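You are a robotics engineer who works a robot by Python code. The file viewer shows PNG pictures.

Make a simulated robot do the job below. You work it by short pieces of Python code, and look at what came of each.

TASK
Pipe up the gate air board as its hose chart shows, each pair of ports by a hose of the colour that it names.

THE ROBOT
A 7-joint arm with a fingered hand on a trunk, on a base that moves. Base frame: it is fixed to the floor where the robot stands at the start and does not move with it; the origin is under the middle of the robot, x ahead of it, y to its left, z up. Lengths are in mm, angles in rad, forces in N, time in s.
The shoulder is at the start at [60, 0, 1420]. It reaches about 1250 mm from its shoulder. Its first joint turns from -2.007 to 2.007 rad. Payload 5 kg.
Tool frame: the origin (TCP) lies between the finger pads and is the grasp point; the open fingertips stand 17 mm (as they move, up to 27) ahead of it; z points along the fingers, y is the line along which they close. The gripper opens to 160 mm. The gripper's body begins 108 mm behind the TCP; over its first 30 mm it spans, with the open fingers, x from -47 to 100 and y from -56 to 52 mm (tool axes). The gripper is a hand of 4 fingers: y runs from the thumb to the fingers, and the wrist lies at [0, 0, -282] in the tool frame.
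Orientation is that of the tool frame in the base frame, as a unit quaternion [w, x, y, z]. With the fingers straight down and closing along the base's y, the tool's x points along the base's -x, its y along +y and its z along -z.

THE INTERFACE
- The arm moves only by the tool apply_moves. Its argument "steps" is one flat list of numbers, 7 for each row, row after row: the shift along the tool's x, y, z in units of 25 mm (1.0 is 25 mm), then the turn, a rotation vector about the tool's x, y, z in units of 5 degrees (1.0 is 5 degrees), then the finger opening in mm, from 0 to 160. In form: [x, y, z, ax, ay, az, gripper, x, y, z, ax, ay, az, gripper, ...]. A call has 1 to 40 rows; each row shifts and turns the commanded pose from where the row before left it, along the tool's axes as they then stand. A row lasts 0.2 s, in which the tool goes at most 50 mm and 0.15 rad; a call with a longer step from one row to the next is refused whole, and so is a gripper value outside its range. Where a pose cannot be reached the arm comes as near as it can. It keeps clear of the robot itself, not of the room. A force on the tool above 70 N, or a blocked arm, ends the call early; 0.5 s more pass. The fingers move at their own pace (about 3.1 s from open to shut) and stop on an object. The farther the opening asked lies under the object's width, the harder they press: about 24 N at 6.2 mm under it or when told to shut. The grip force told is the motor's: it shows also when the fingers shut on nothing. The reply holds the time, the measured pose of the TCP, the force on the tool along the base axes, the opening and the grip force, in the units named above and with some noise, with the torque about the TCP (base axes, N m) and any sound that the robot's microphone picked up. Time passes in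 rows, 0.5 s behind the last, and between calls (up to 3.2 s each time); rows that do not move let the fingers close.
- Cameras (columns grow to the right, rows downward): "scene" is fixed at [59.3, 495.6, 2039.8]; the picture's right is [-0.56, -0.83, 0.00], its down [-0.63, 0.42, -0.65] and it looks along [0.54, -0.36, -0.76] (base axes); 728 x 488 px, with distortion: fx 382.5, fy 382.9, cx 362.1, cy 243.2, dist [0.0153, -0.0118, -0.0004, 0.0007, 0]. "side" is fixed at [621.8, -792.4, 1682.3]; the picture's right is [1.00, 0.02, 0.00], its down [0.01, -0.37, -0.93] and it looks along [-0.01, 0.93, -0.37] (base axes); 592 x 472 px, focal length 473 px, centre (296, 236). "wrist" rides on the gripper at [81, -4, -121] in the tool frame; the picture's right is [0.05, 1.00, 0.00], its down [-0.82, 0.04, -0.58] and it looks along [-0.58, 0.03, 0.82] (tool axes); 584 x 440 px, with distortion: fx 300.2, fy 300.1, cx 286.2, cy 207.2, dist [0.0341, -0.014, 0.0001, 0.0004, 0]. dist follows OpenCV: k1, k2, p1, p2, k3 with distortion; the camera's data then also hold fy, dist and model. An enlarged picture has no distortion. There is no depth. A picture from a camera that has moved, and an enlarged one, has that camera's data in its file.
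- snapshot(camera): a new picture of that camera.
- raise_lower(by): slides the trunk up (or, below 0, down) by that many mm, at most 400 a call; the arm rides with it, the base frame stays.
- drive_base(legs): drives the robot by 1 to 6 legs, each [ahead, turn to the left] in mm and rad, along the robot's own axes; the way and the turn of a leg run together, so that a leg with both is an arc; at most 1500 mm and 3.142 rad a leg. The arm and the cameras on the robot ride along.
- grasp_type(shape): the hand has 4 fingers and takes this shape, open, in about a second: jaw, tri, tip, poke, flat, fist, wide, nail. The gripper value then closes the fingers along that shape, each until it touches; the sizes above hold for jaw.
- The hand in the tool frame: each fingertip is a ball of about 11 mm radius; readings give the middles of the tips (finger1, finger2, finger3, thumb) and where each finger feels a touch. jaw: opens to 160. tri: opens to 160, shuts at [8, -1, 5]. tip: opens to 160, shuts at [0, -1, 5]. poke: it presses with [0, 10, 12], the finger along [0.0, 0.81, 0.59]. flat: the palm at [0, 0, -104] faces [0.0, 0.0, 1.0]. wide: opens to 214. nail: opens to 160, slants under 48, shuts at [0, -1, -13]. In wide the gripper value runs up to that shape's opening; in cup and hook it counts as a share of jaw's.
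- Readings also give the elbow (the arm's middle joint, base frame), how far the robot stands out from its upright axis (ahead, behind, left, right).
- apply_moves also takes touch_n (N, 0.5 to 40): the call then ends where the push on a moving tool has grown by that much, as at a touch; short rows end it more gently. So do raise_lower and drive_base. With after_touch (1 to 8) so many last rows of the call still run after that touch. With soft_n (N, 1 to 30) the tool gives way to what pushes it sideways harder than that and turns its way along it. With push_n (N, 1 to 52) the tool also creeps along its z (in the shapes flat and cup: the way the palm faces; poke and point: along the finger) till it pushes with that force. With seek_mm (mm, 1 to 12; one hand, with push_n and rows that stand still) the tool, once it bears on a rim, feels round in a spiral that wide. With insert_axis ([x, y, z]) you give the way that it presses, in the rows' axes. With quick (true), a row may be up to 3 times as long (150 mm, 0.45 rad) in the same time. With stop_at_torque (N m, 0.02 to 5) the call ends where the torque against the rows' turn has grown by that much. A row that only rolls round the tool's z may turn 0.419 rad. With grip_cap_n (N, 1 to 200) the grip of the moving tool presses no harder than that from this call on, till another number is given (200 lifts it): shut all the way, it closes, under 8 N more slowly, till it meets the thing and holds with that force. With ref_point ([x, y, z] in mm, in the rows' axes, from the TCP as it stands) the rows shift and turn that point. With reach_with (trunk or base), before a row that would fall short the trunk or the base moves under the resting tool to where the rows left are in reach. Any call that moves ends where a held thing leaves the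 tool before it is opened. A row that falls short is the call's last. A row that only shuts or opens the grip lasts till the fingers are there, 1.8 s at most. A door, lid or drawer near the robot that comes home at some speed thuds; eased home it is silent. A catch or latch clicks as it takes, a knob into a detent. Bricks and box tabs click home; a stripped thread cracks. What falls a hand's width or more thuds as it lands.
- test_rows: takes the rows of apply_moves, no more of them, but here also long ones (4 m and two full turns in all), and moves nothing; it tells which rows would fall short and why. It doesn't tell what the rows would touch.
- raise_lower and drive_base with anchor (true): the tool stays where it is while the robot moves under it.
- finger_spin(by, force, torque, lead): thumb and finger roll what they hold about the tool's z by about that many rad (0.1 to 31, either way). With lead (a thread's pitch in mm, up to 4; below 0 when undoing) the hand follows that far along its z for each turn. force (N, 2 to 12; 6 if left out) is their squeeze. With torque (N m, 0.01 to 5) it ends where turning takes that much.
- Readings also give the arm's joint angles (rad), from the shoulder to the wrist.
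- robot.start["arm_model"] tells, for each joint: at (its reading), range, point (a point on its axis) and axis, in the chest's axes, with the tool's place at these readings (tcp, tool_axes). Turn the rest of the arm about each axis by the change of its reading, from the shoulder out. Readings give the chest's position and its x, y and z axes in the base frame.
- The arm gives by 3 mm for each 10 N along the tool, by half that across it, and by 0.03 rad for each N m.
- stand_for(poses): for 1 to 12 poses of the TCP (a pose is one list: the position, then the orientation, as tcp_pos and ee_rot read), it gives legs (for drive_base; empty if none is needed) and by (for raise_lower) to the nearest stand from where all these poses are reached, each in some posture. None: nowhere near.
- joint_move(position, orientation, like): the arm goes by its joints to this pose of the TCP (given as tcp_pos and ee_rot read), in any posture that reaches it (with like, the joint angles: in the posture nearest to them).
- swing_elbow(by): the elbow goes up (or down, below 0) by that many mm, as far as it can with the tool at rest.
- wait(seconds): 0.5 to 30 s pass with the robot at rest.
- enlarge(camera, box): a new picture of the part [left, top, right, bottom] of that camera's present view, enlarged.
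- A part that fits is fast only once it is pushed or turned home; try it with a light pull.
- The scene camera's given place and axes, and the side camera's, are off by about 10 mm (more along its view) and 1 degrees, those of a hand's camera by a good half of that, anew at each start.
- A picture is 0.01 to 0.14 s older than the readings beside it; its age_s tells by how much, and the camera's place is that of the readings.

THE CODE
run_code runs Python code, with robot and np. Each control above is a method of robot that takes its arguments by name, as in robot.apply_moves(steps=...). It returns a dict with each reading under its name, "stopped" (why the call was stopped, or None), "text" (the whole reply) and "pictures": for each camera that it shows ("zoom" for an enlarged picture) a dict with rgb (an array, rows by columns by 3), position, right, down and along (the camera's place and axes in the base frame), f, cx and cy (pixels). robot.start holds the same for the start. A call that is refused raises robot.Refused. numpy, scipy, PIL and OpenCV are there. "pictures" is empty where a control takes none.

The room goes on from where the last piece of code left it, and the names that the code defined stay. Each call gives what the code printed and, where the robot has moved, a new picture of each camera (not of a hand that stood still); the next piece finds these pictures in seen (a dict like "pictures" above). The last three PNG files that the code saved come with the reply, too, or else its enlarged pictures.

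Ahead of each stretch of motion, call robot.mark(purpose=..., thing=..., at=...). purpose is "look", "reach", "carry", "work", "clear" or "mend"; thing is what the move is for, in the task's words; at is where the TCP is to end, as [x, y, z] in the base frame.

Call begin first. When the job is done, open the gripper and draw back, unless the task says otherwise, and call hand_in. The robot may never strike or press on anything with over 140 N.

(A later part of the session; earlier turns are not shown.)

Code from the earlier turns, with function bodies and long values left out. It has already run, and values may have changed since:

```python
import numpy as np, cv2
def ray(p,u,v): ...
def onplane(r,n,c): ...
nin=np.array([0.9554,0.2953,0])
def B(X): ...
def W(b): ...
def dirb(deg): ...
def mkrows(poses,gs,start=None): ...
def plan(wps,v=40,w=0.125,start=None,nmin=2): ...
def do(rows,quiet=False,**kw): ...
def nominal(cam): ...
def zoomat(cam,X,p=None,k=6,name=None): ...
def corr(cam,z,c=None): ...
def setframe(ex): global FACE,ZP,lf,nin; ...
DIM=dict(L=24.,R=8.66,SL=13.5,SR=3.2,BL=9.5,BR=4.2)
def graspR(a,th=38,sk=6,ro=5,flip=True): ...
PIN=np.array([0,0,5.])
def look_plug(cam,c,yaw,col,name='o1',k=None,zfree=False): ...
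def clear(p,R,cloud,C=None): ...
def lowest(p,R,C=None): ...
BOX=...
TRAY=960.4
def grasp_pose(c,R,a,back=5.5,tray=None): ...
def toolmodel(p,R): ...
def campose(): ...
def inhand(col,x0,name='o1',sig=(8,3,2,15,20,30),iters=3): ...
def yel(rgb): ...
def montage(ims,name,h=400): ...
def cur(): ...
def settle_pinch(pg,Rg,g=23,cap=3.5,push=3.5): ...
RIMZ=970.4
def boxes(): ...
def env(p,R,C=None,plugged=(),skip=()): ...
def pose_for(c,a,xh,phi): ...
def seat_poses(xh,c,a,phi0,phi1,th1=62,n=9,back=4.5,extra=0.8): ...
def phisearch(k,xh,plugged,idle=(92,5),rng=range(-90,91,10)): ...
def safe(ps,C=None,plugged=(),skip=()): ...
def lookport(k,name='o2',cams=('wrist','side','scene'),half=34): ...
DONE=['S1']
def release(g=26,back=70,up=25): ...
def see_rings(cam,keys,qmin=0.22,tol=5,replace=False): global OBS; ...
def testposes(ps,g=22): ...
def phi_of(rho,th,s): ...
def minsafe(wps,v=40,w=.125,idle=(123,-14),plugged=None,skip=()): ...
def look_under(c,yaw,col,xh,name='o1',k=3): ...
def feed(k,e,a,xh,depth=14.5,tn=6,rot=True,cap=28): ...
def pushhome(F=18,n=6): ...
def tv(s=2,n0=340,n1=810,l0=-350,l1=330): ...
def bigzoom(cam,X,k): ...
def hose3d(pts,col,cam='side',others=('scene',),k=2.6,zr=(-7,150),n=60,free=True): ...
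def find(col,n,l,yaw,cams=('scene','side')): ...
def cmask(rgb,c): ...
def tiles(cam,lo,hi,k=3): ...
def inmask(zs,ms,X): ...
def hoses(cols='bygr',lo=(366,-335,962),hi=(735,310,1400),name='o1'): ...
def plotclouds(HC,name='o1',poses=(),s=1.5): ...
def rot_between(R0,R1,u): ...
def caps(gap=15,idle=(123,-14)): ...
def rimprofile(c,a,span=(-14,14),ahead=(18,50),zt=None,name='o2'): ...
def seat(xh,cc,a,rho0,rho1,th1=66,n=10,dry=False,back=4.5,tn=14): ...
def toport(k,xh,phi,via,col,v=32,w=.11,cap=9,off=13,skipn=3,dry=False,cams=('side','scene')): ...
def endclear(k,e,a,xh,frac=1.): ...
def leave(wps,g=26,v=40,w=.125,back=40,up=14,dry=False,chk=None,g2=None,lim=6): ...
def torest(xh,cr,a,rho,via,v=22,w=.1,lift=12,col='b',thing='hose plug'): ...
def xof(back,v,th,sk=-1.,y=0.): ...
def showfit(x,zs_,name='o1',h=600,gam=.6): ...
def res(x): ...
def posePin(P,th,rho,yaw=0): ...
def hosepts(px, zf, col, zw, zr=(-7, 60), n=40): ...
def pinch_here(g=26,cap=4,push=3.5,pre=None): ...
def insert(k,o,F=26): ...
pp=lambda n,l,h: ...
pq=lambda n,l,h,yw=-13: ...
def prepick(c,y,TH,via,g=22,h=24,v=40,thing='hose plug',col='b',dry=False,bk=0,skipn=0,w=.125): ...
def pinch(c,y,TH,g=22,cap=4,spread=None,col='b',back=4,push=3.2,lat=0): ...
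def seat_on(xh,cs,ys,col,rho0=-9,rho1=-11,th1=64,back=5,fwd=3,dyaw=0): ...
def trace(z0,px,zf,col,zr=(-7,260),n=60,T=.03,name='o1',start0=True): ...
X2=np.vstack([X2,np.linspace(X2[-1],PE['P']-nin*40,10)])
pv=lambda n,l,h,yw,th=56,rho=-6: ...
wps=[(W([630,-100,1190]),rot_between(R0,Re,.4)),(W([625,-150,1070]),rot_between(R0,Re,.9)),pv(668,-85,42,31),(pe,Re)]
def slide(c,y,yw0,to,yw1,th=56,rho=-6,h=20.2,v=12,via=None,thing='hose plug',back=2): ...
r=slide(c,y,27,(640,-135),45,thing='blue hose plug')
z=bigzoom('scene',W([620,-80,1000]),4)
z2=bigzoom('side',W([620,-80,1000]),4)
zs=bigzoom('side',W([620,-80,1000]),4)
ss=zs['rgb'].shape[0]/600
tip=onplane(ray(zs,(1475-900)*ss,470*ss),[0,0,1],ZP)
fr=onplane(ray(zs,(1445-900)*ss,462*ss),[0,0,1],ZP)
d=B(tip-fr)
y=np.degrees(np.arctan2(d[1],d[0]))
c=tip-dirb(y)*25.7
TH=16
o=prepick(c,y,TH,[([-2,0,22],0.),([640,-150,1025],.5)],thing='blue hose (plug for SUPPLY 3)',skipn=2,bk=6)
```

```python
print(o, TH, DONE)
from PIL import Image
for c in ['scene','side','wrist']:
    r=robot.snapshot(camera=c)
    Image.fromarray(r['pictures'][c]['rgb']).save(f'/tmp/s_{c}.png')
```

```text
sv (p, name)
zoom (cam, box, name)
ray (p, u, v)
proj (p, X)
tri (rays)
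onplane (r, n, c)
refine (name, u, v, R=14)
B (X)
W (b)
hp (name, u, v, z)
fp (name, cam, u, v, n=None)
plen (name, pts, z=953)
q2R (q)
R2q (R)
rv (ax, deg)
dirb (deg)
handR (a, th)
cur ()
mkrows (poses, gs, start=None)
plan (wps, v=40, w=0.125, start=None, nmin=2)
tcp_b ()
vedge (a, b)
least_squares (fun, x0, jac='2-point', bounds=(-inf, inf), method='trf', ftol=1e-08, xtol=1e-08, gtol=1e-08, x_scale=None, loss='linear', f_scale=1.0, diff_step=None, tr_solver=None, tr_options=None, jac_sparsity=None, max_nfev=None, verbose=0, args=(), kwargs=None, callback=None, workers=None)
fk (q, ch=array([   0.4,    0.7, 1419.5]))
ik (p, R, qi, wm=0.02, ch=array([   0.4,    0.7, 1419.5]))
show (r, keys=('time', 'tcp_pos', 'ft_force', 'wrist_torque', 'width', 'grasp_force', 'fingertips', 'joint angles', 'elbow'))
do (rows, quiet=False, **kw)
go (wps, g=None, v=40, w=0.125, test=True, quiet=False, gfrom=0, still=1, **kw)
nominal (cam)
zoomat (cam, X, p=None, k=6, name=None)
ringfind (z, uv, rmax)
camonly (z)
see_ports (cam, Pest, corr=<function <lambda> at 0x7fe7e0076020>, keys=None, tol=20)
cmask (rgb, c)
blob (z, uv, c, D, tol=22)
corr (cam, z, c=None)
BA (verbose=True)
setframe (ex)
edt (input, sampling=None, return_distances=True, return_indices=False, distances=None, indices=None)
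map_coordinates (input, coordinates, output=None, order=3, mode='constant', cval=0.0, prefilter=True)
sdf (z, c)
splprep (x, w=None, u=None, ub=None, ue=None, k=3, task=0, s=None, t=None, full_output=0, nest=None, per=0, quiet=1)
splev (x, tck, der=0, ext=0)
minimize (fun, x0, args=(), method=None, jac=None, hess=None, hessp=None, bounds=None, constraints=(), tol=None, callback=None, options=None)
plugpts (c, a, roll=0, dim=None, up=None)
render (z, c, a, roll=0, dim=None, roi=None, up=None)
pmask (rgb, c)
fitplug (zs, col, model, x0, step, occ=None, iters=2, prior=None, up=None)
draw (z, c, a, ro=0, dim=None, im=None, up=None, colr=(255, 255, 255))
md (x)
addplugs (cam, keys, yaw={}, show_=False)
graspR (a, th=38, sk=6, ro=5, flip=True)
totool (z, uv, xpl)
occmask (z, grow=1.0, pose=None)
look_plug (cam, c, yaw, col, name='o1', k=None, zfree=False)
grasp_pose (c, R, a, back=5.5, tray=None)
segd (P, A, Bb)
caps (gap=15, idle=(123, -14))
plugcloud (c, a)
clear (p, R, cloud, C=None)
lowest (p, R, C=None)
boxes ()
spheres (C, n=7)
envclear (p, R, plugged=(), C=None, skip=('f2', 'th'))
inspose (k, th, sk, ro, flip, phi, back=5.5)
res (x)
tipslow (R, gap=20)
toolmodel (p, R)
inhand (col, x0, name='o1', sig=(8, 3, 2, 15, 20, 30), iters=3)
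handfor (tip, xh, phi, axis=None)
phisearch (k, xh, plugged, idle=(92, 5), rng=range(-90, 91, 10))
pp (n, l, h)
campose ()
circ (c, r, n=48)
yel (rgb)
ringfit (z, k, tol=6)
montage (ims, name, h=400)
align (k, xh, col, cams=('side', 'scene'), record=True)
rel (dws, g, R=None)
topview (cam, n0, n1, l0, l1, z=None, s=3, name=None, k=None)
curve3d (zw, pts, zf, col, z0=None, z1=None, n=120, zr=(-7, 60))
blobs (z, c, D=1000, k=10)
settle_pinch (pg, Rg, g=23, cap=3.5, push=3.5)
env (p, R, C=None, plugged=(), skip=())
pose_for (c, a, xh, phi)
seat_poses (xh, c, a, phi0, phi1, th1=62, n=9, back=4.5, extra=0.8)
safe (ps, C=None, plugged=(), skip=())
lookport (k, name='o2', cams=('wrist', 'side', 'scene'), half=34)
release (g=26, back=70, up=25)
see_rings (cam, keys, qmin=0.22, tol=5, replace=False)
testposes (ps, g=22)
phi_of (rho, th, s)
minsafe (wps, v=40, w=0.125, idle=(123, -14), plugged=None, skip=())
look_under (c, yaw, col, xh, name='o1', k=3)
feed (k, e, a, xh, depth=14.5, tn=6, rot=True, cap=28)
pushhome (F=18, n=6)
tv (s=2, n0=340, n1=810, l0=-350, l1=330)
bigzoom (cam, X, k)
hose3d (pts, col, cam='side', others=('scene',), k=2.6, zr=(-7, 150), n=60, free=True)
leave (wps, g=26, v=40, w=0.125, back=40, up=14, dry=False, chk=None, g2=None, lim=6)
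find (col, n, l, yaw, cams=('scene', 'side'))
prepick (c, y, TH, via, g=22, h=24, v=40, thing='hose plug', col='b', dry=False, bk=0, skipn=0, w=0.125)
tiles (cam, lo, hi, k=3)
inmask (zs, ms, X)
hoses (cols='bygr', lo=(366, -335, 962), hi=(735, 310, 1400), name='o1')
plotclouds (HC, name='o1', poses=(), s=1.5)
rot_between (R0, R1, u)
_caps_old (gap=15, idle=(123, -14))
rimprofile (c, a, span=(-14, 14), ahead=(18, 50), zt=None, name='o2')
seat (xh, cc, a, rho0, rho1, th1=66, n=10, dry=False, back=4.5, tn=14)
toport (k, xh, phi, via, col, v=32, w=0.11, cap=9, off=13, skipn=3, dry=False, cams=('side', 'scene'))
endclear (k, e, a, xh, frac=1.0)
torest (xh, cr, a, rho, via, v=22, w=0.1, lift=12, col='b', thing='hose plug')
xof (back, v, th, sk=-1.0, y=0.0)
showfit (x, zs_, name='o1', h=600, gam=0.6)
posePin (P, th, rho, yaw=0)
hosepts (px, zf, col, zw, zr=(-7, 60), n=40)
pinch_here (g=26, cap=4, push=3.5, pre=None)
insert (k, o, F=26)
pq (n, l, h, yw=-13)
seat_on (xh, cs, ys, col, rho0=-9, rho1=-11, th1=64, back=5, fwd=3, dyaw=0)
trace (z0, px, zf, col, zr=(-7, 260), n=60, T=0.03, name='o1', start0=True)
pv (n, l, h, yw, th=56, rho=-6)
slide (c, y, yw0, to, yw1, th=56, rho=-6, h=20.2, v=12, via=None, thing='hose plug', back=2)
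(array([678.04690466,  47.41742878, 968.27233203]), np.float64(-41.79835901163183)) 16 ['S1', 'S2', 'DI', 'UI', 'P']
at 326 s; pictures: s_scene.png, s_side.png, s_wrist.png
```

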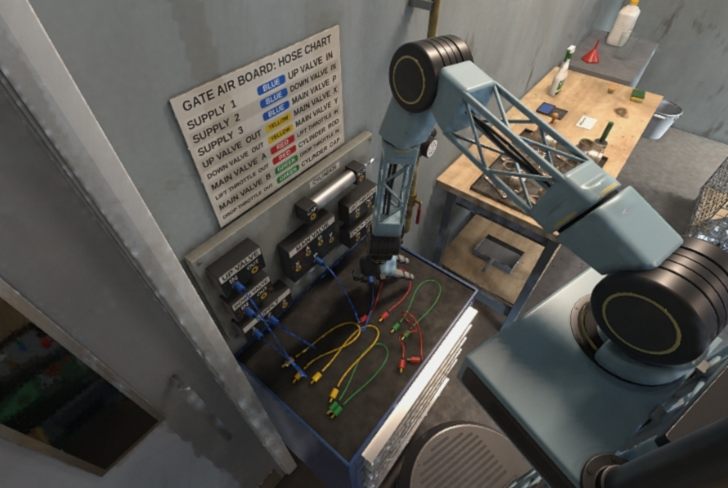

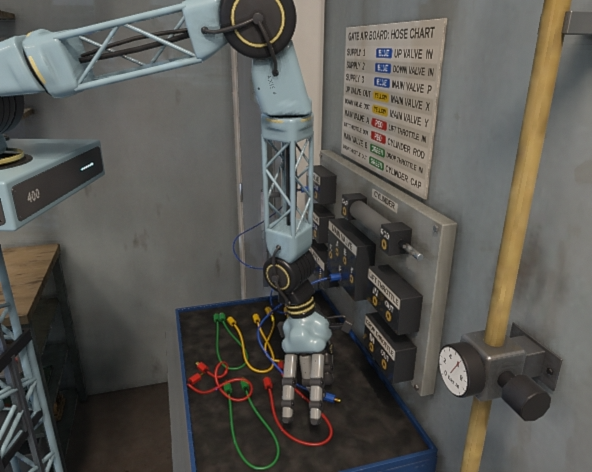

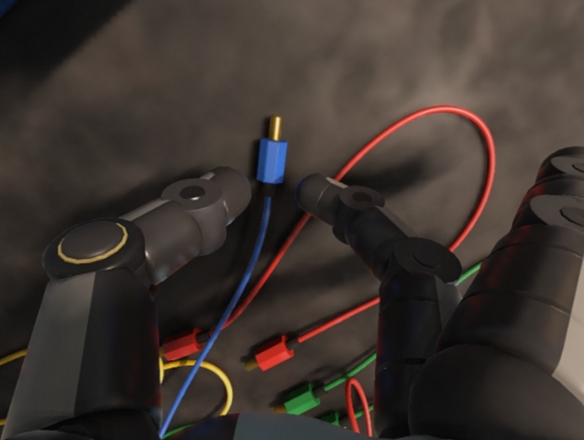

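```python
print(BOX, DIM, PIN)
tv(s=2,n0=340,n1=830,l0=-400,l1=340)
```

```text
{'up': (165, 283, 1308, 1383), 'down': (165, 283, 1199, 1274), 'sup': (115, 283, 1089, 1164), 'main': (-85, 93, 1159, 1293), 'lift': (-284, -146, 1197, 1272), 'drop': (-284, -146, 1088, 1163), 'cap': (-25, 14, 1327, 1383), 'rod': (-225, -187, 1327, 1383)} {'L': 24.0, 'R': 8.55, 'SL': 13.7, 'SR': 3.25, 'BL': 10.0, 'BR': 4.2} [0. 0. 5.]
at 326 s; pictures: o1.png, o2.png
```

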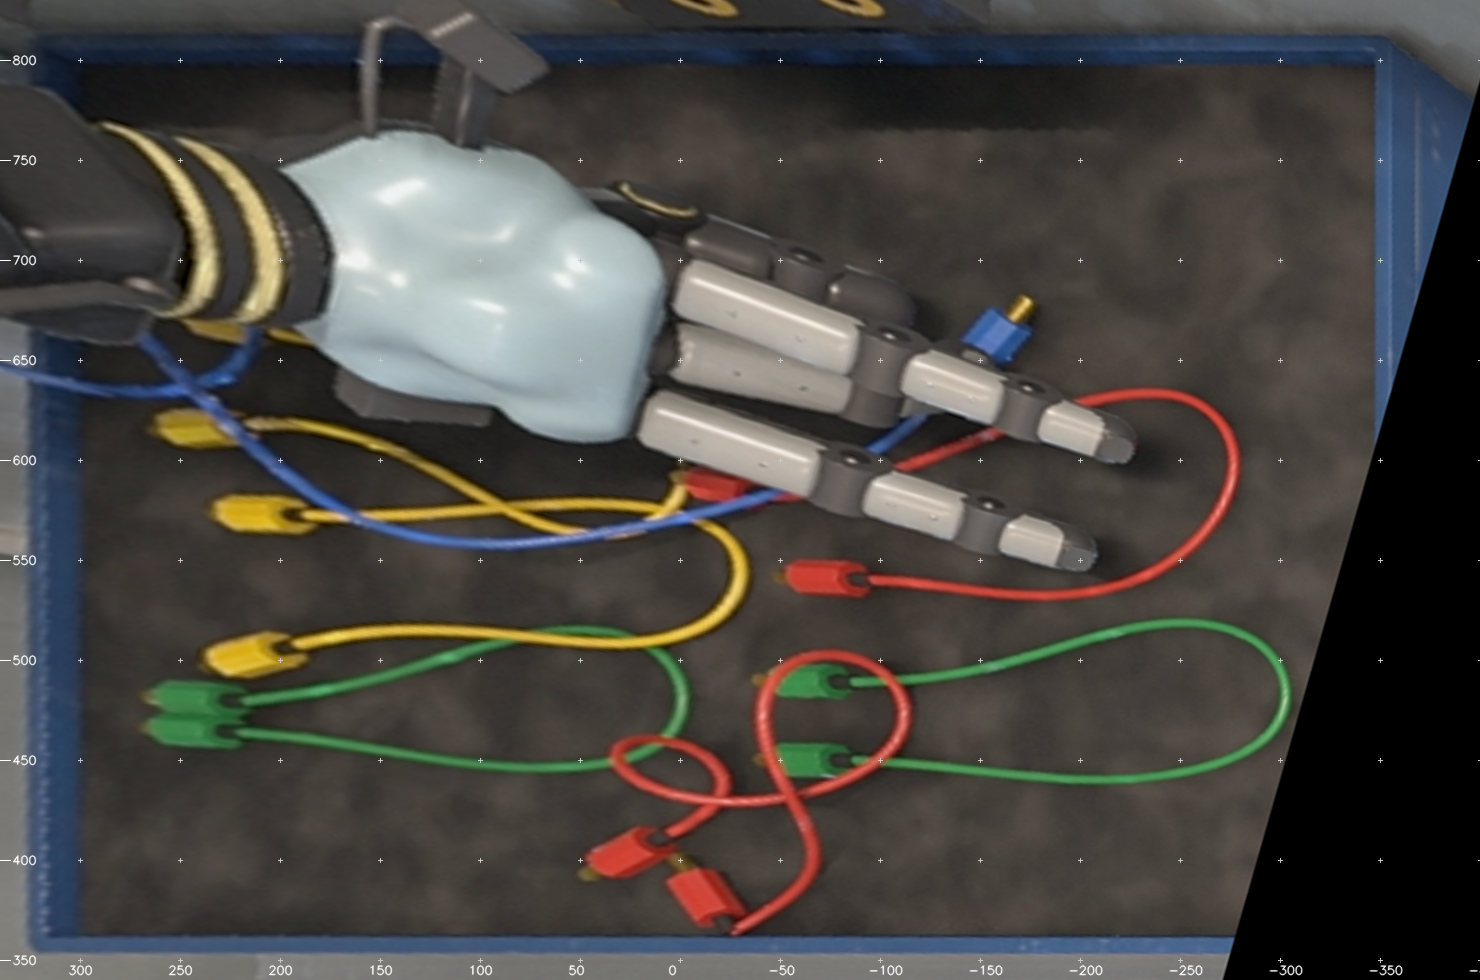

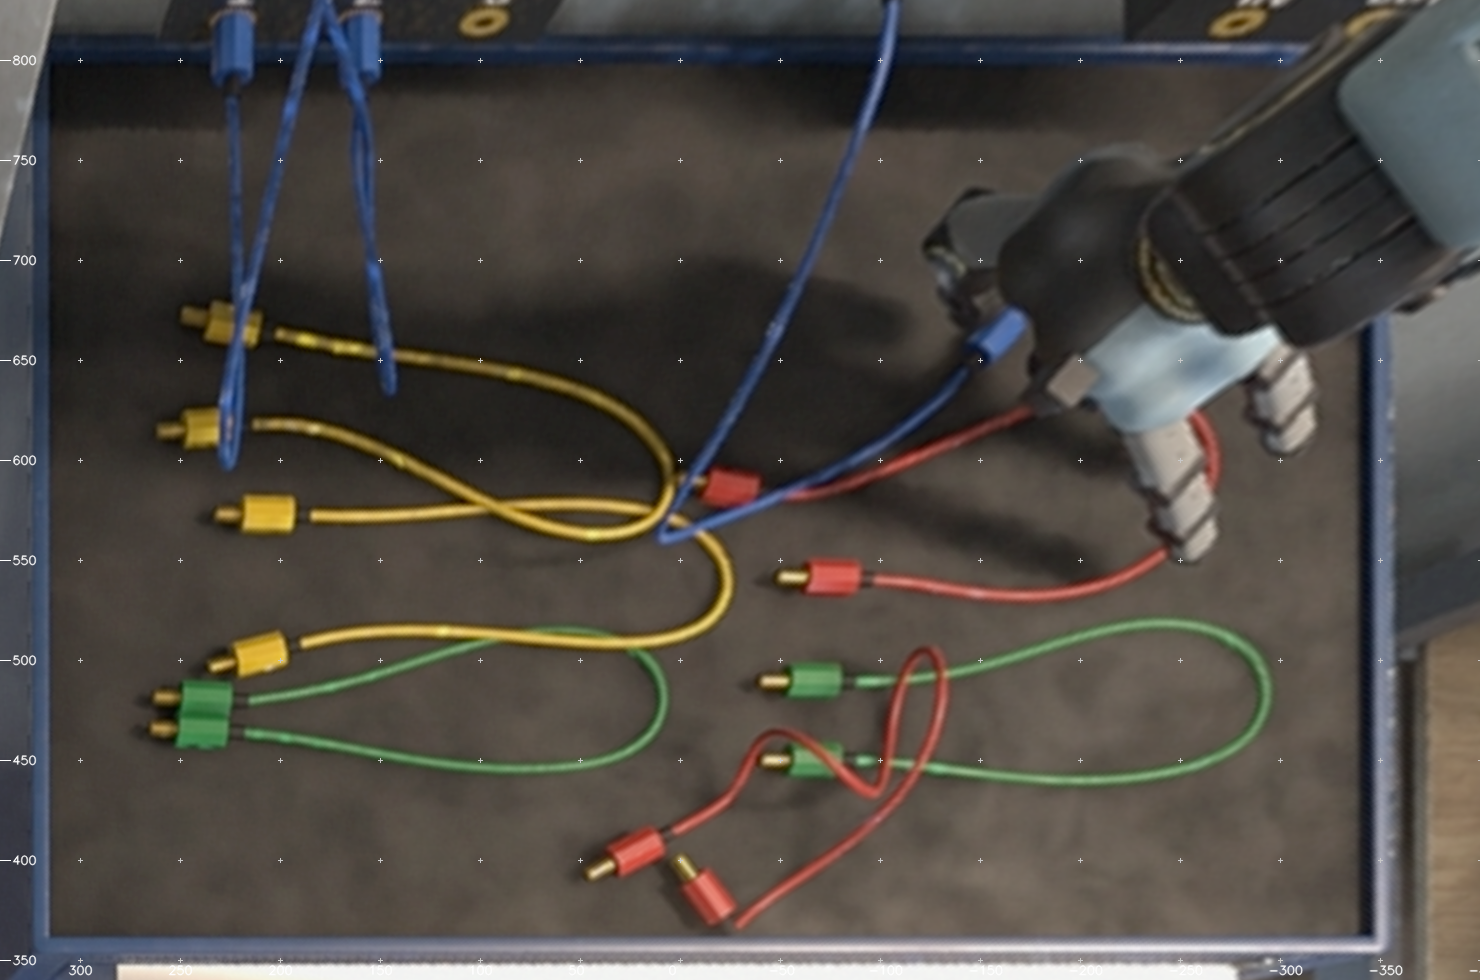

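```python
c,y=o
robot.mark(purpose='reach',thing='free plug of the blue hose from MAIN VALVE P',at=[float(x) for x in c])
xh=pinch(c,y,TH)
```

```text
down [ 658.2 -153.4  981.2] [0.1, -0.1, 0.3] []
stopped: None | B [ 657.2 -152.2  981.4]
{'time': 328.6, 'tcp_pos': [672.7, 50.2, 981.4], 'ft_force': [-0.2, -1.3, 6.5], 'wrist_torque': [-0.11, 0.04, -0.01], 'width': 8.5, 'grasp_force': 3.2, 'fingertips': [[30.0, 124.9, -15.1], [-0.1, 18.1, 8.2], [-30.7, 125.0, -15.0], [-0.7, -16.7, 4.8]], 'joint angles': [-0.052, 1.274, 0.094, 1.847, 0.691, -0.312, 1.377], 'elbow': [548.4, 29.4, 1709.2]}
['mean force: [-0.42, -0.77, 3.04]', 'touch: [-, [-4.6, 14.6, 17.1], -, [-0.8, -7.6, 9.2]]', "joints allow a turn about the tool's z of: [2.618, -5.411]", 'stops so far: 1, the hardest at 77 N']
x0 [ 1.6  0.  13.5 16.   0.   0. ]
in hand [ 2.1  1.4 13.4 16.8  0.2 -2.3] fit 29 tip [ 679.8 -175.1  968.2] pitch -0.6 yaw -42.0
at 329 s; pictures: scene, wrist, side, o1.png
```

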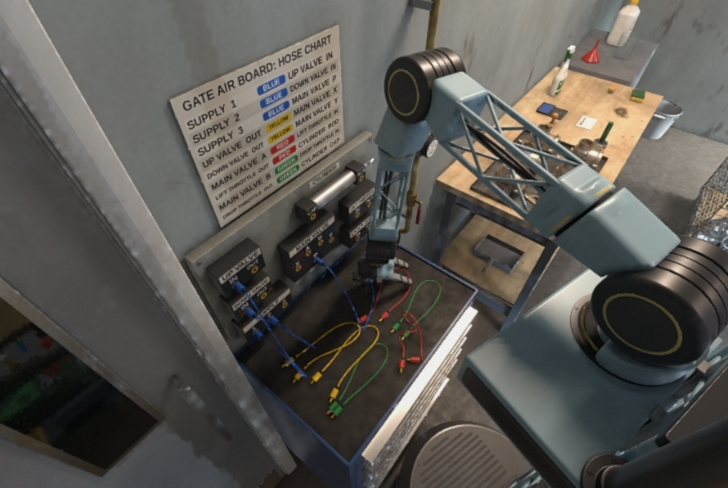

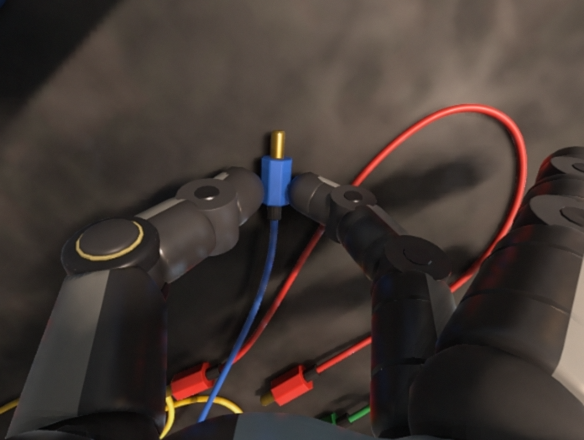

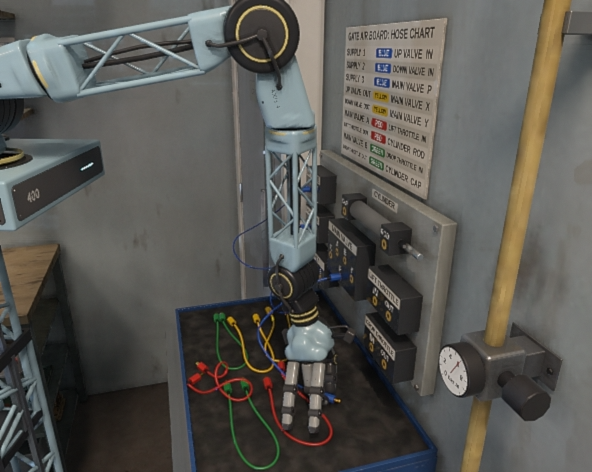

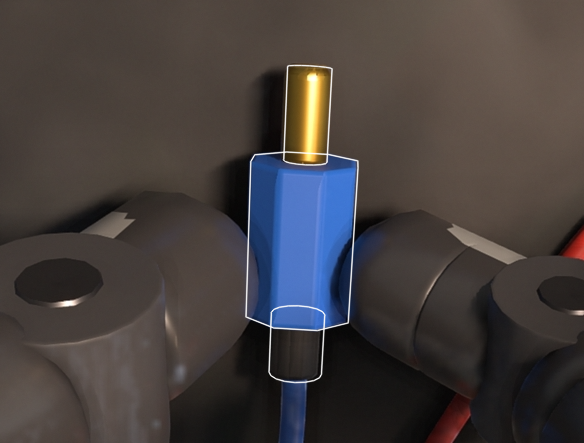

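```python
a=dirb(-25);cr=W([636,-350.5,RIMZ+8.4])
xh2=torest(xh,cr,a,0,[([650,-200,1008],.3),([637,-310,1008],.9)],v=20)
if xh2 is not None:
    p,R=campose();hc=toolmodel(p,R)(xh2)[0];print(B(hc))
    rimprofile(hc,nin,ahead=(25,70))
```

```text
16 min 0 (16.1, 'f1/tray')
stopped: None | B [ 631.9 -344.4  994.1]
{'time': 332.2, 'tcp_pos': [705.8, -140.8, 994.1], 'ft_force': [-0.2, -0.1, 0.6], 'wrist_torque': [-0.02, 0.02, -0.01], 'width': 6.8, 'grasp_force': 3.1, 'fingertips': [[30.8, 109.4, -2.7], [-0.1, 15.2, 5.3], [-29.6, 109.7, -2.8], [-0.2, -14.7, 3.2]], 'joint angles': [0.33, 1.26, 0.113, 1.782, 0.272, -0.195, 1.115], 'elbow': [526.7, -152.1, 1716.1]}
['touch: [-, [-1.6, 6.6, 9.4], -, [-2.1, -5.0, 8.7]]', "joints allow a turn about the tool's z of: [3.491, -5.934]", 'stops so far: 1, the hardest at 77 N']
in hand [ 2.   1.2 14.  21.9  0.2 19. ] fit 108 tip [ 657.9 -359.7  980.2] pitch -5.0 yaw -25.0
[ 634.71823233 -348.9141963   982.39538647]
at 332 s; pictures: scene, wrist, side, o1.png, o2.png
```

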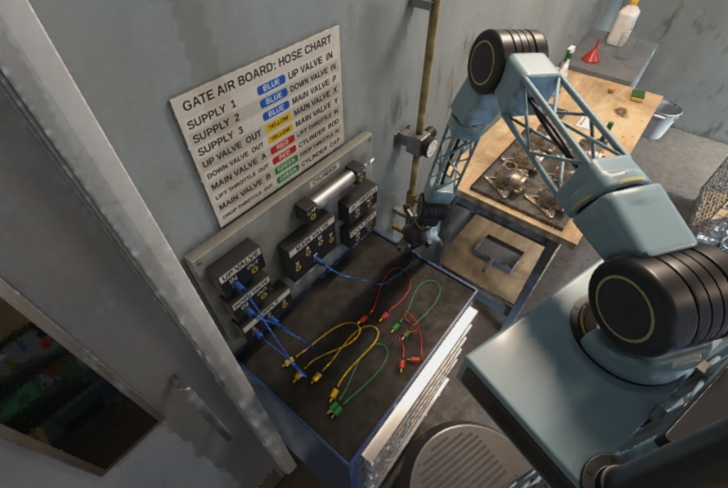

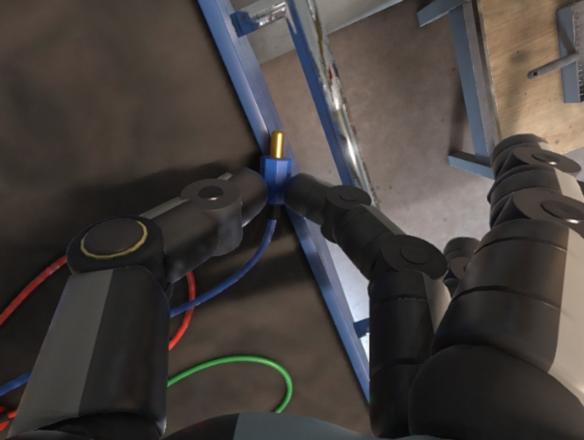

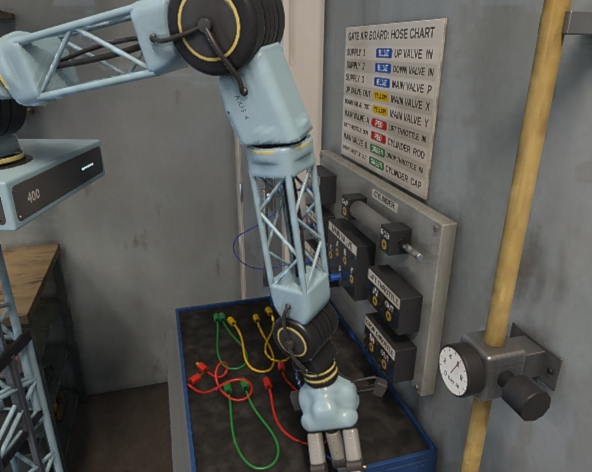

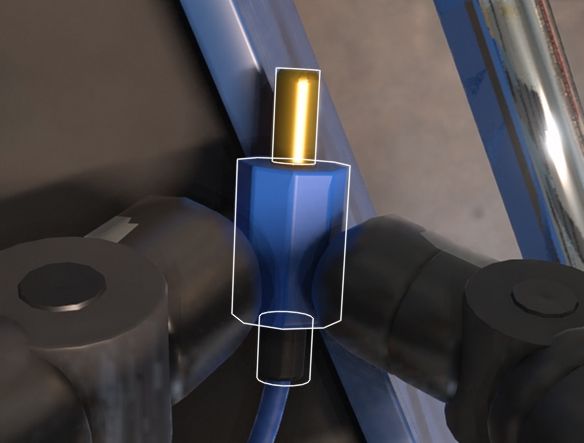

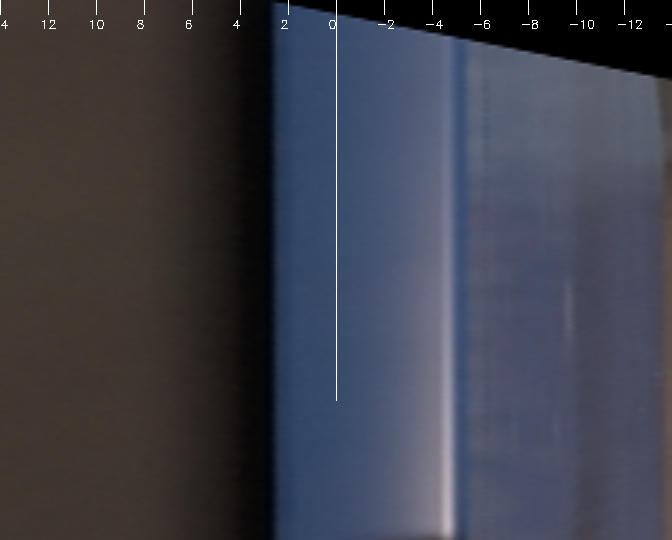

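```python
xh=np.array([2.1,1.1,13.6,18.5,0,0.]);cc=W([635,-350.4,RIMZ+8.2])
for r0,r1 in [(0,0),(-3,-5),(2,4)]:
    xs=xh.copy();xs[4]=-2.5
    sp,xe=seat_poses(xs,cc,a,phi_of(r0,xs[3],xs[4]),phi_of(r1,64,xs[4]),th1=64,n=10,back=5.5)
    print(r0,r1,lowest(*sp[-1],caps(idle=(117,-9))),env(*sp[-1],caps(idle=(117,-9)),DONE))
phisearch('S3',np.array([3,.8,9.6,59,-5,0]),DONE,idle=(94,4.5))
```

```text
0 0 {'f2': 7.1, 'th': 6.0, 'f1': 40.6, 'f3': -13.3, 'cam': 104.9, 'palm': 17.5} {'f2': (9.1, 'rimR'), 'th': (-0.6, 'rimR'), 'f1': (61.8, 'rimR'), 'f3': (7.4, 'rimR'), 'cam': (102.1, 'rimR'), 'palm': (17.3, 'tray')}
-3 -5 {'f2': 8.5, 'th': 4.1, 'f1': 51.0, 'f3': -2.8, 'cam': 104.0, 'palm': 16.7} {'f2': (9.7, 'rimR'), 'th': (-1.9, 'rimR'), 'f1': (64.7, 'rimR'), 'f3': (11.0, 'rimR'), 'cam': (103.8, 'tray'), 'palm': (16.6, 'tray')}
2 4 {'f2': 6.0, 'th': 7.5, 'f1': 32.1, 'f3': -21.6, 'cam': 105.0, 'palm': 18.0} {'f2': (8.6, 'rimR'), 'th': (0.5, 'rimR'), 'f1': (59.4, 'rimR'), 'f3': (4.3, 'rimR'), 'cam': (100.3, 'rimR'), 'palm': (17.9, 'tray')}
S3 -90:2(th/S2) -80:-6(th/S2) -70:-11(th/S2) -60:-8(th/S2) -50:-7(th/S2) -40:-12(th/S2) -30:-15(th/S2) -20:-6(th/S2) -10:1(th/S2) 0:6(th/S2) 10:12(th/S2) 20:17(th/S2) 30:20(th/S2) 40:23(th/S2) 50:24(th/sup) 60:3(cam/P) 70:-7(cam/P) 80:13(cam/P) 90:24(th/sup)
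at 332 s; pictures: none, as the robot has not moved
```

```python
_boxes0=boxes
def boxes():
    o=_boxes0();o['rimR']=(np.array([354,-354.5,900]),np.array([808,-346.4,RIMZ]));o['tray']=(np.array([354,-354.5,0]),np.array([900,321,960.4]));return o
sp,xe=seat_poses(xs,cc,a,phi_of(0,xs[3],xs[4]),phi_of(-1,64,xs[4]),th1=64,n=10,back=5.5);print(env(*sp[-1],caps(idle=(117,-9)),DONE))
xe=seat(xh,cc,a,0,-1,th1=64,back=5.5)
print(xe)
x2=inhand('b',xe,sig=(4,2,3,10,8,30))
```

```text
{'f2': (1.0, 'rimR'), 'th': (5.5, 'tray'), 'f1': (59.2, 'rimR'), 'f3': (5.1, 'rimR'), 'cam': (104.6, 'tray'), 'palm': (17.2, 'tray')}
low {'f2': 7.4, 'th': 5.6, 'f1': 42.7, 'f3': -11.3, 'cam': 104.7, 'palm': 17.3} env (np.float64(17.2), 'palm', 'tray') (np.float64(59.2), 'cam', 'pipe')
stopped: None | B [ 629.3 -340.3  981.9]
{'time': 335.7, 'tcp_pos': [702.0, -137.6, 981.9], 'ft_force': [-1.0, 5.5, 8.9], 'wrist_torque': [0.04, -0.02, 0.01], 'width': 7.4, 'grasp_force': 1.6, 'fingertips': [[30.4, 116.2, -7.3], [-0.2, 15.6, 6.5], [-30.1, 116.7, -9.3], [0.3, -18.3, 5.3]], 'joint angles': [0.494, 1.604, 0.211, 1.864, -0.187, -1.377, 1.253], 'elbow': [505.9, -226.6, 1547.7]}
['touch: [-, [-2.8, 7.8, 9.7], -, [-1.7, -8.7, 5.5]]', "joints allow a turn about the tool's z of: [1.571, -3.142]", 'stops so far: 1, the hardest at 77 N']
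[ 3.13007654  1.1         9.59267034 64.         -2.5         0.        ]
in hand [ 2.7  0.7  8.7 57.9  4.  13.2] fit 93 tip [ 656.9 -359.3  983.2] pitch 5.8 yaw -31.2
at 336 s; pictures: scene, wrist, side, o1.png
```

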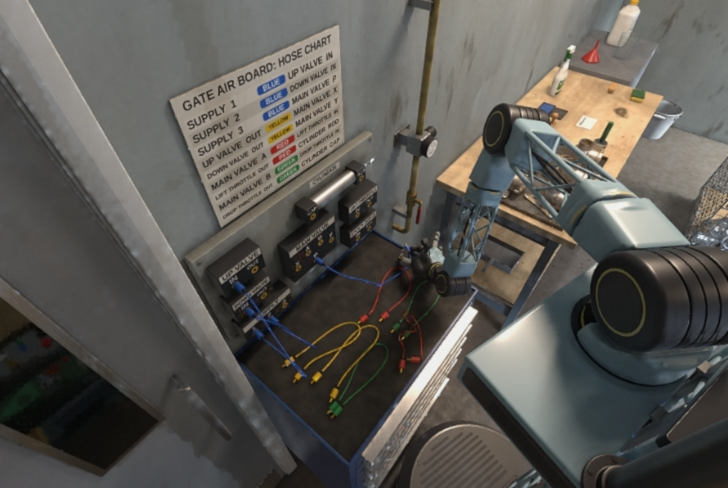

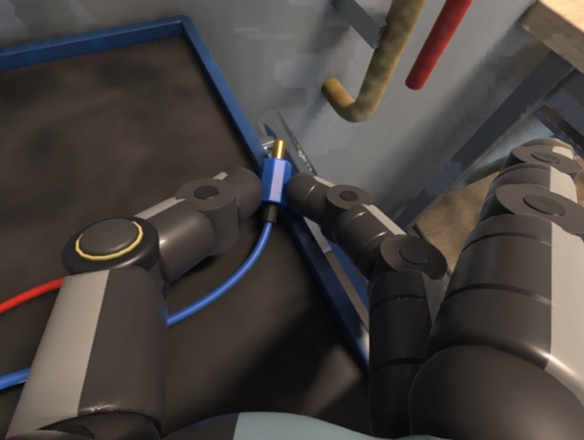

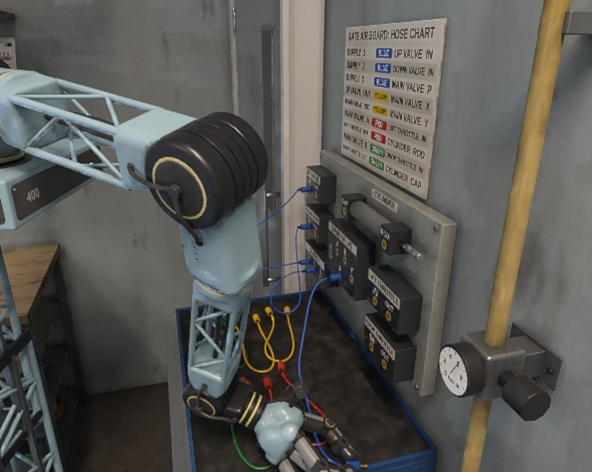

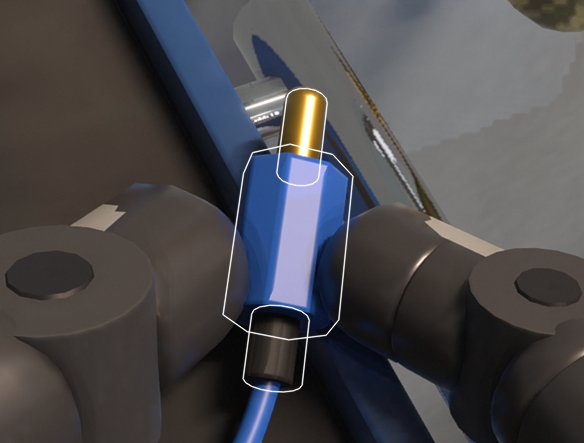

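```python
xh=np.array([2.8,.8,9.3,59,3,0.])
o=toport('S3',xh,45,[([0,0,26],.04),([570,-210,1110],.3),([520,-20,1185],.6),([570,112,1155],.9)],'b',cap=28,v=36)
```

```text
21 min 19 (26.0, 'th/S2') [9.6, 33.1, 50.5, 50.0, 63.0, 87.0, 100.7, 115.5, 129.9, 138.4, 132.9, 126.6, 117.4, 102.4, 74.8, 65.9, 66.2, 60.3, 33.5, 26.0, 26.0]
stopped: None | B [ 695.3  137.4 1103.5]
{'time': 340.4, 'tcp_pos': [622.9, 338.1, 1103.5], 'ft_force': [-0.4, -0.4, -0.6], 'wrist_torque': [0.05, 0.01, -0.01], 'width': 5.9, 'grasp_force': 24.1, 'fingertips': [[30.3, 104.9, -0.5], [-0.6, 14.4, 5.2], [-29.6, 95.3, 4.7], [-0.4, -12.7, 3.7]], 'joint angles': [0.265, 1.621, 0.579, 2.053, -0.513, -1.197, 1.499], 'elbow': [546.0, -105.3, 1553.1]}
['touch: [-, [-1.8, 6.7, 7.8], -, [-2.7, -5.0, 5.8]]', "joints allow a turn about the tool's z of: [1.047, -4.712]", 'stops so far: 1, the hardest at 77 N']
err [ 3.3 -5.5 -2.9] [ 0.07 -0.35 -0.41]
in hand [ 0.5  1.5  9.1 56.4 -1.2 17.2] fit 52 tip [ 728.2  139.9 1098.9] pitch 4.9 yaw 1.1
wrist ring off [0.4 2. ] q 0.67; side ring off [ 0.1 -0.3] q 0.2; scene ring off [-0.1 -0.2] q 0.37; side depth 4.2 score 0.25 lever 0.31; scene depth 3.8 score 0.67 lever 0.72; 
port - tip [8.  2.4 6.8] depth shift 3.6
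at 340 s; pictures: scene, wrist, side, o1.png, o2.png
```

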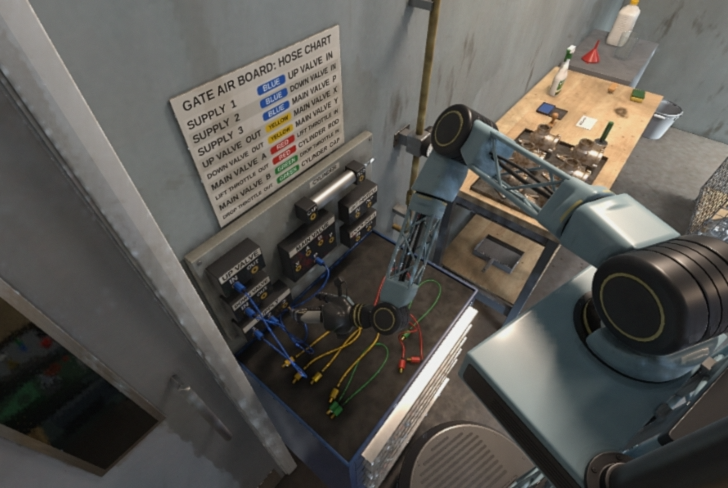

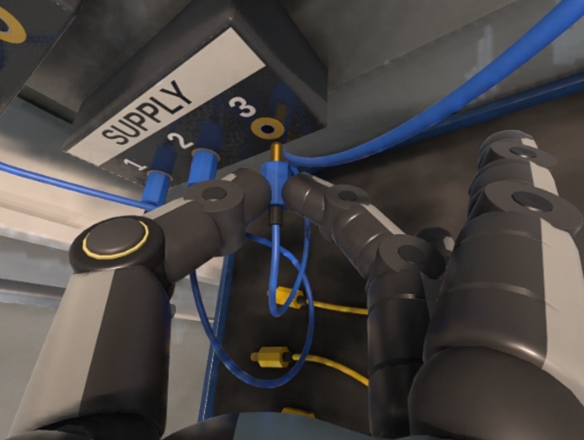

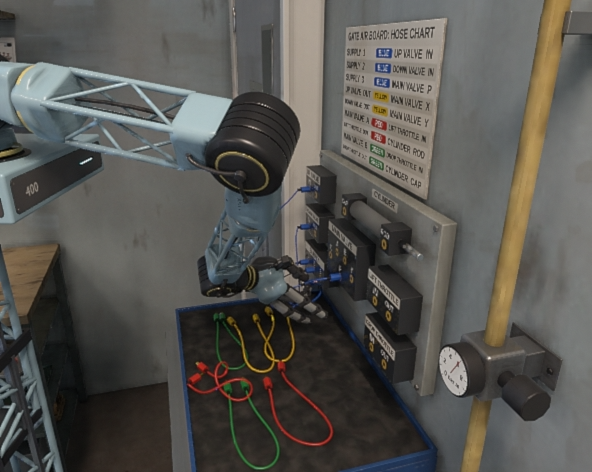

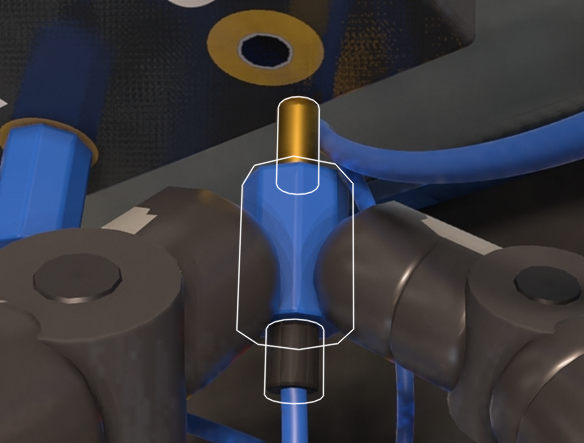

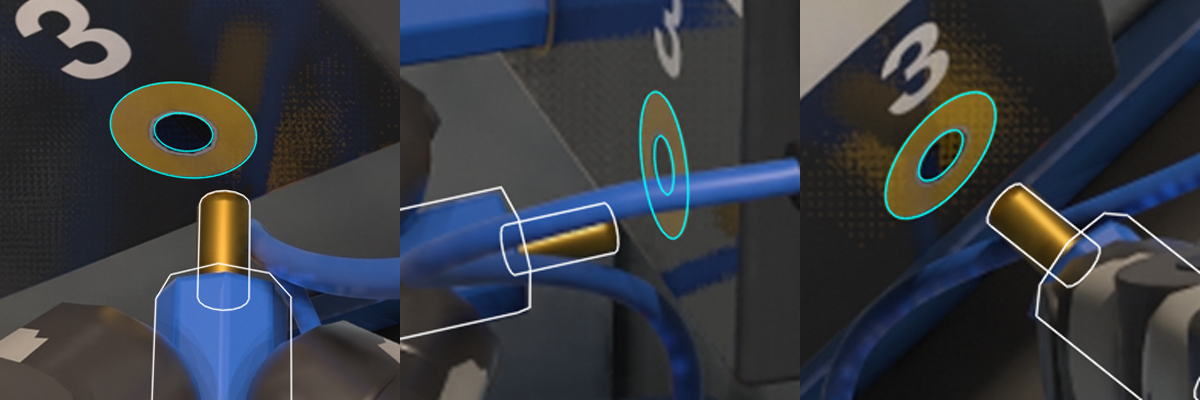

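```python
r=insert('S3',o)
```

```text
{'f2': (7.5, 'sup'), 'th': (6.4, 'sup'), 'f1': (35.8, 'P'), 'f3': (58.3, 'tray'), 'cam': (57.7, 'P'), 'palm': (45.3, 'P')}
stopped: stopped in row 10: the force on the tool changed by as much as was asked; the commanded pose now lies on the row's line, as far along as the tool got | B [ 709.4  140.6 1113.7]
{'time': 343.0, 'tcp_pos': [635.4, 345.3, 1113.7], 'ft_force': [0.8, -1.3, -0.7], 'wrist_torque': [-0.02, 0.04, -0.01], 'width': 6.0, 'grasp_force': 24.0, 'fingertips': [[30.3, 104.9, -0.5], [-0.6, 14.4, 5.2], [-29.6, 95.3, 4.7], [-0.6, -13.6, 2.9]], 'joint angles': [0.251, 1.55, 0.621, 2.073, -0.377, -1.115, 1.506], 'elbow': [551.0, -99.8, 1585.6]}
['touch: [-, [-2.3, 8.3, 8.2], -, [-2.5, -3.1, 6.2]]', "joints allow a turn about the tool's z of: [1.047, -4.887]", 'stops so far: 1, the hardest at 77 N', "stopped in row 10: the force on the tool changed by as much as was asked; the commanded pose now lies on the row's line, as far along as the tool got"]
stem in by 6.5
stopped: None | B [ 718.5  140.2 1114.6]
{'time': 344.5, 'tcp_pos': [644.2, 347.6, 1114.6], 'ft_force': [-14.6, -9.3, 2.1], 'wrist_torque': [-0.07, 0.09, 0.02], 'width': 7.0, 'grasp_force': 23.5, 'fingertips': [[30.3, 104.9, -0.5], [-0.6, 14.4, 5.2], [-29.6, 95.3, 4.7], [-0.6, -13.6, 2.9]], 'joint angles': [0.248, 1.543, 0.628, 2.054, -0.368, -1.082, 1.511], 'elbow': [552.2, -96.7, 1592.3]}
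['mean force: [-11.16, -7.68, 1.53]', 'touch: [-, [-2.5, 8.4, 6.7], -, [-3.1, -4.3, 4.8]]', "joints allow a turn about the tool's z of: [1.047, -4.887]", 'heard: snap', 'stops so far: 1, the hardest at 77 N']
['S1', 'S2', 'DI', 'UI', 'P', 'S3']
at 345 s; pictures: scene, wrist, side, o2.png
```

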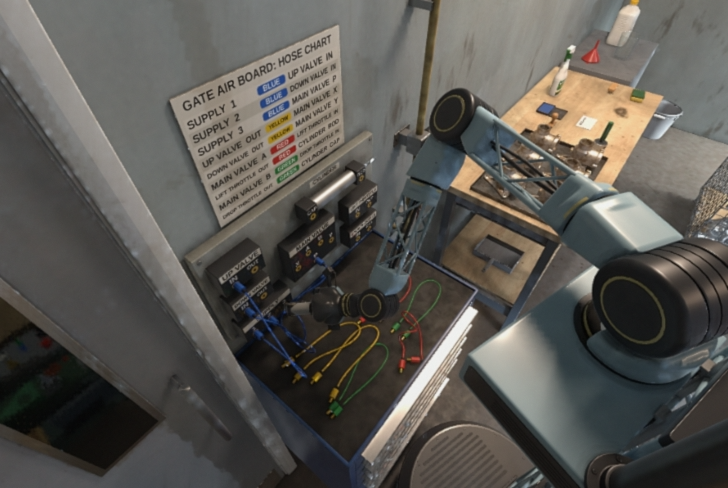

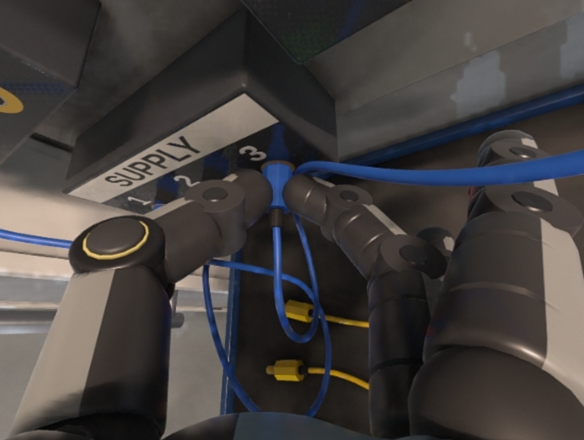

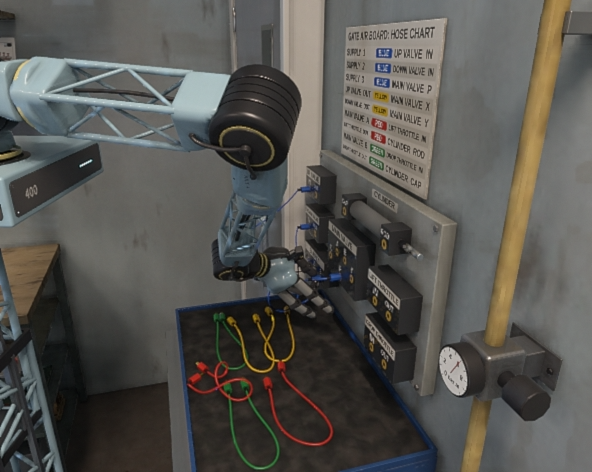

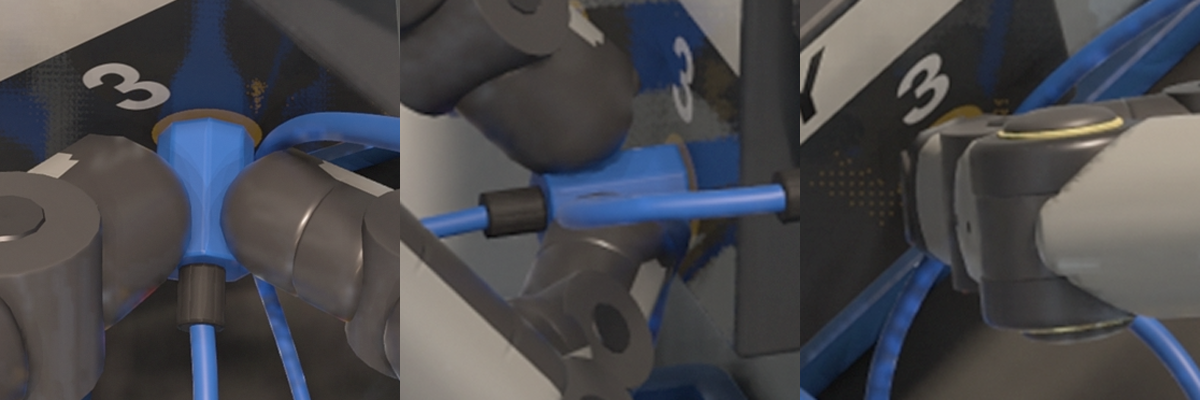

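```python
p0,R0=cur();Rg=graspR(dirb(90),12,0,-1.8)
r=leave([(W([610,95,1140]),R0),(W([520,105,1120]),rot_between(R0,Rg,.3))],g=26,back=50,up=7)
```

```text
rows 13 min clear 0 (34.1, 'f1/P') [34.1, 65.9, 73.8, 79.4, 82.0, 82.1, 80.7, 80.0, 80.0]
stopped: None | B [ 519.8  108.2 1118.4]
{'time': 347.9, 'tcp_pos': [464.1, 258.0, 1118.4], 'ft_force': [0.0, 0.2, 0.5], 'wrist_torque': [0.0, 0.0, -0.01], 'width': 26.4, 'grasp_force': 0.0, 'fingertips': [[29.4, 117.0, -7.9], [0.5, 24.3, 5.5], [-30.1, 123.9, -15.6], [0.1, -26.0, 4.3]], 'joint angles': [0.23, 1.354, 0.33, 2.377, -0.654, -1.021, 1.272], 'elbow': [546.2, -100.3, 1677.3]}
["joints allow a turn about the tool's z of: [2.443, -4.712]", 'stops so far: 1, the hardest at 77 N']
err [-0.2  3.2 -1.6]
at 348 s; pictures: scene, wrist, side
```

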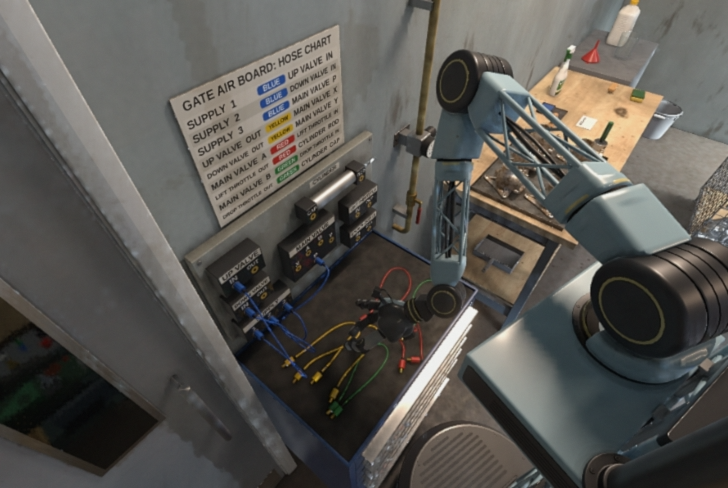

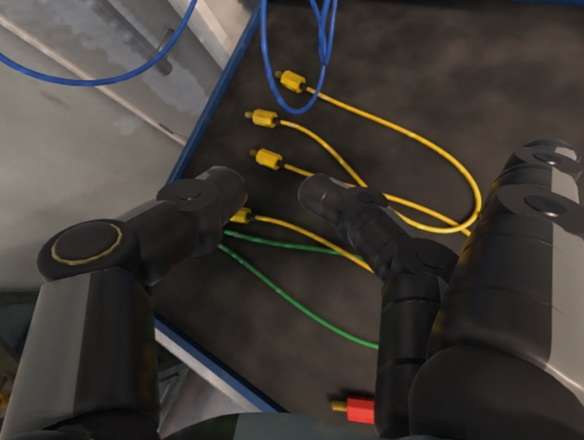

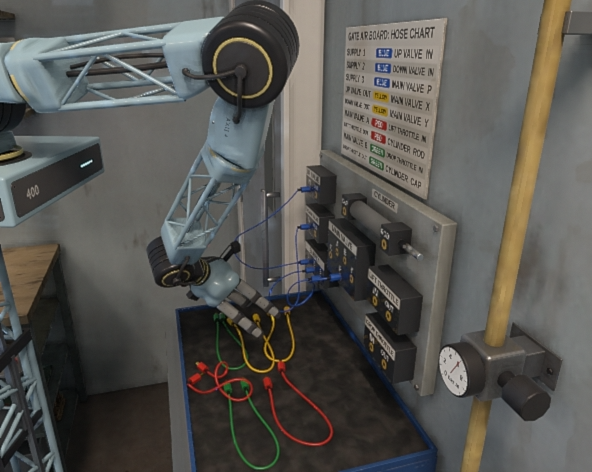

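```python
HC=hoses('by')
c2a,y2a=find('y',573,206,90);c1b,y1b=find('y',616,236,96)
def gp(c,y,TH):
    a=dirb(y);Rg=graspR(a,TH,0,-1.8);return grasp_pose(c,Rg,a,back=4),Rg
plotclouds(HC,'o1',poses=[gp(c2a,y2a,12)])
print(clear(*gp(c2a,y2a,12),HC['b']),clear(*gp(c1b,y1b,12),HC['b']))
zz=zoomat('side',W([650,150,1100]),corr('side',nominal('side')),k=3.2);Image.fromarray(zz['rgb']).save('o2.png')
zz=zoomat('scene',W([650,150,1100]),corr('scene',nominal('scene')),k=3.5);Image.fromarray(zz['rgb']).save('o3.png')
```

```text
scene plug [573.2 207.   90.5] moved [0.2 1. ] fit 29
side plug [573.  207.1  88.6] moved [0.  1.1] fit 36
scene plug [616.7 236.7  95.6] moved [0.7 0.7] fit 171
side plug [616.8 231.7  92.6] moved [ 0.8 -4.3] fit 310
{'f2': -13.4, 'th': 36.7, 'f1': -11.3, 'f3': -8.7, 'cam': -0.8, 'palm': -22.1} {'f2': -13.3, 'th': 15.2, 'f1': -12.6, 'f3': -13.7, 'cam': 5.9, 'palm': -41.1}
at 348 s; pictures: o1.png, o2.png, o3.png
```

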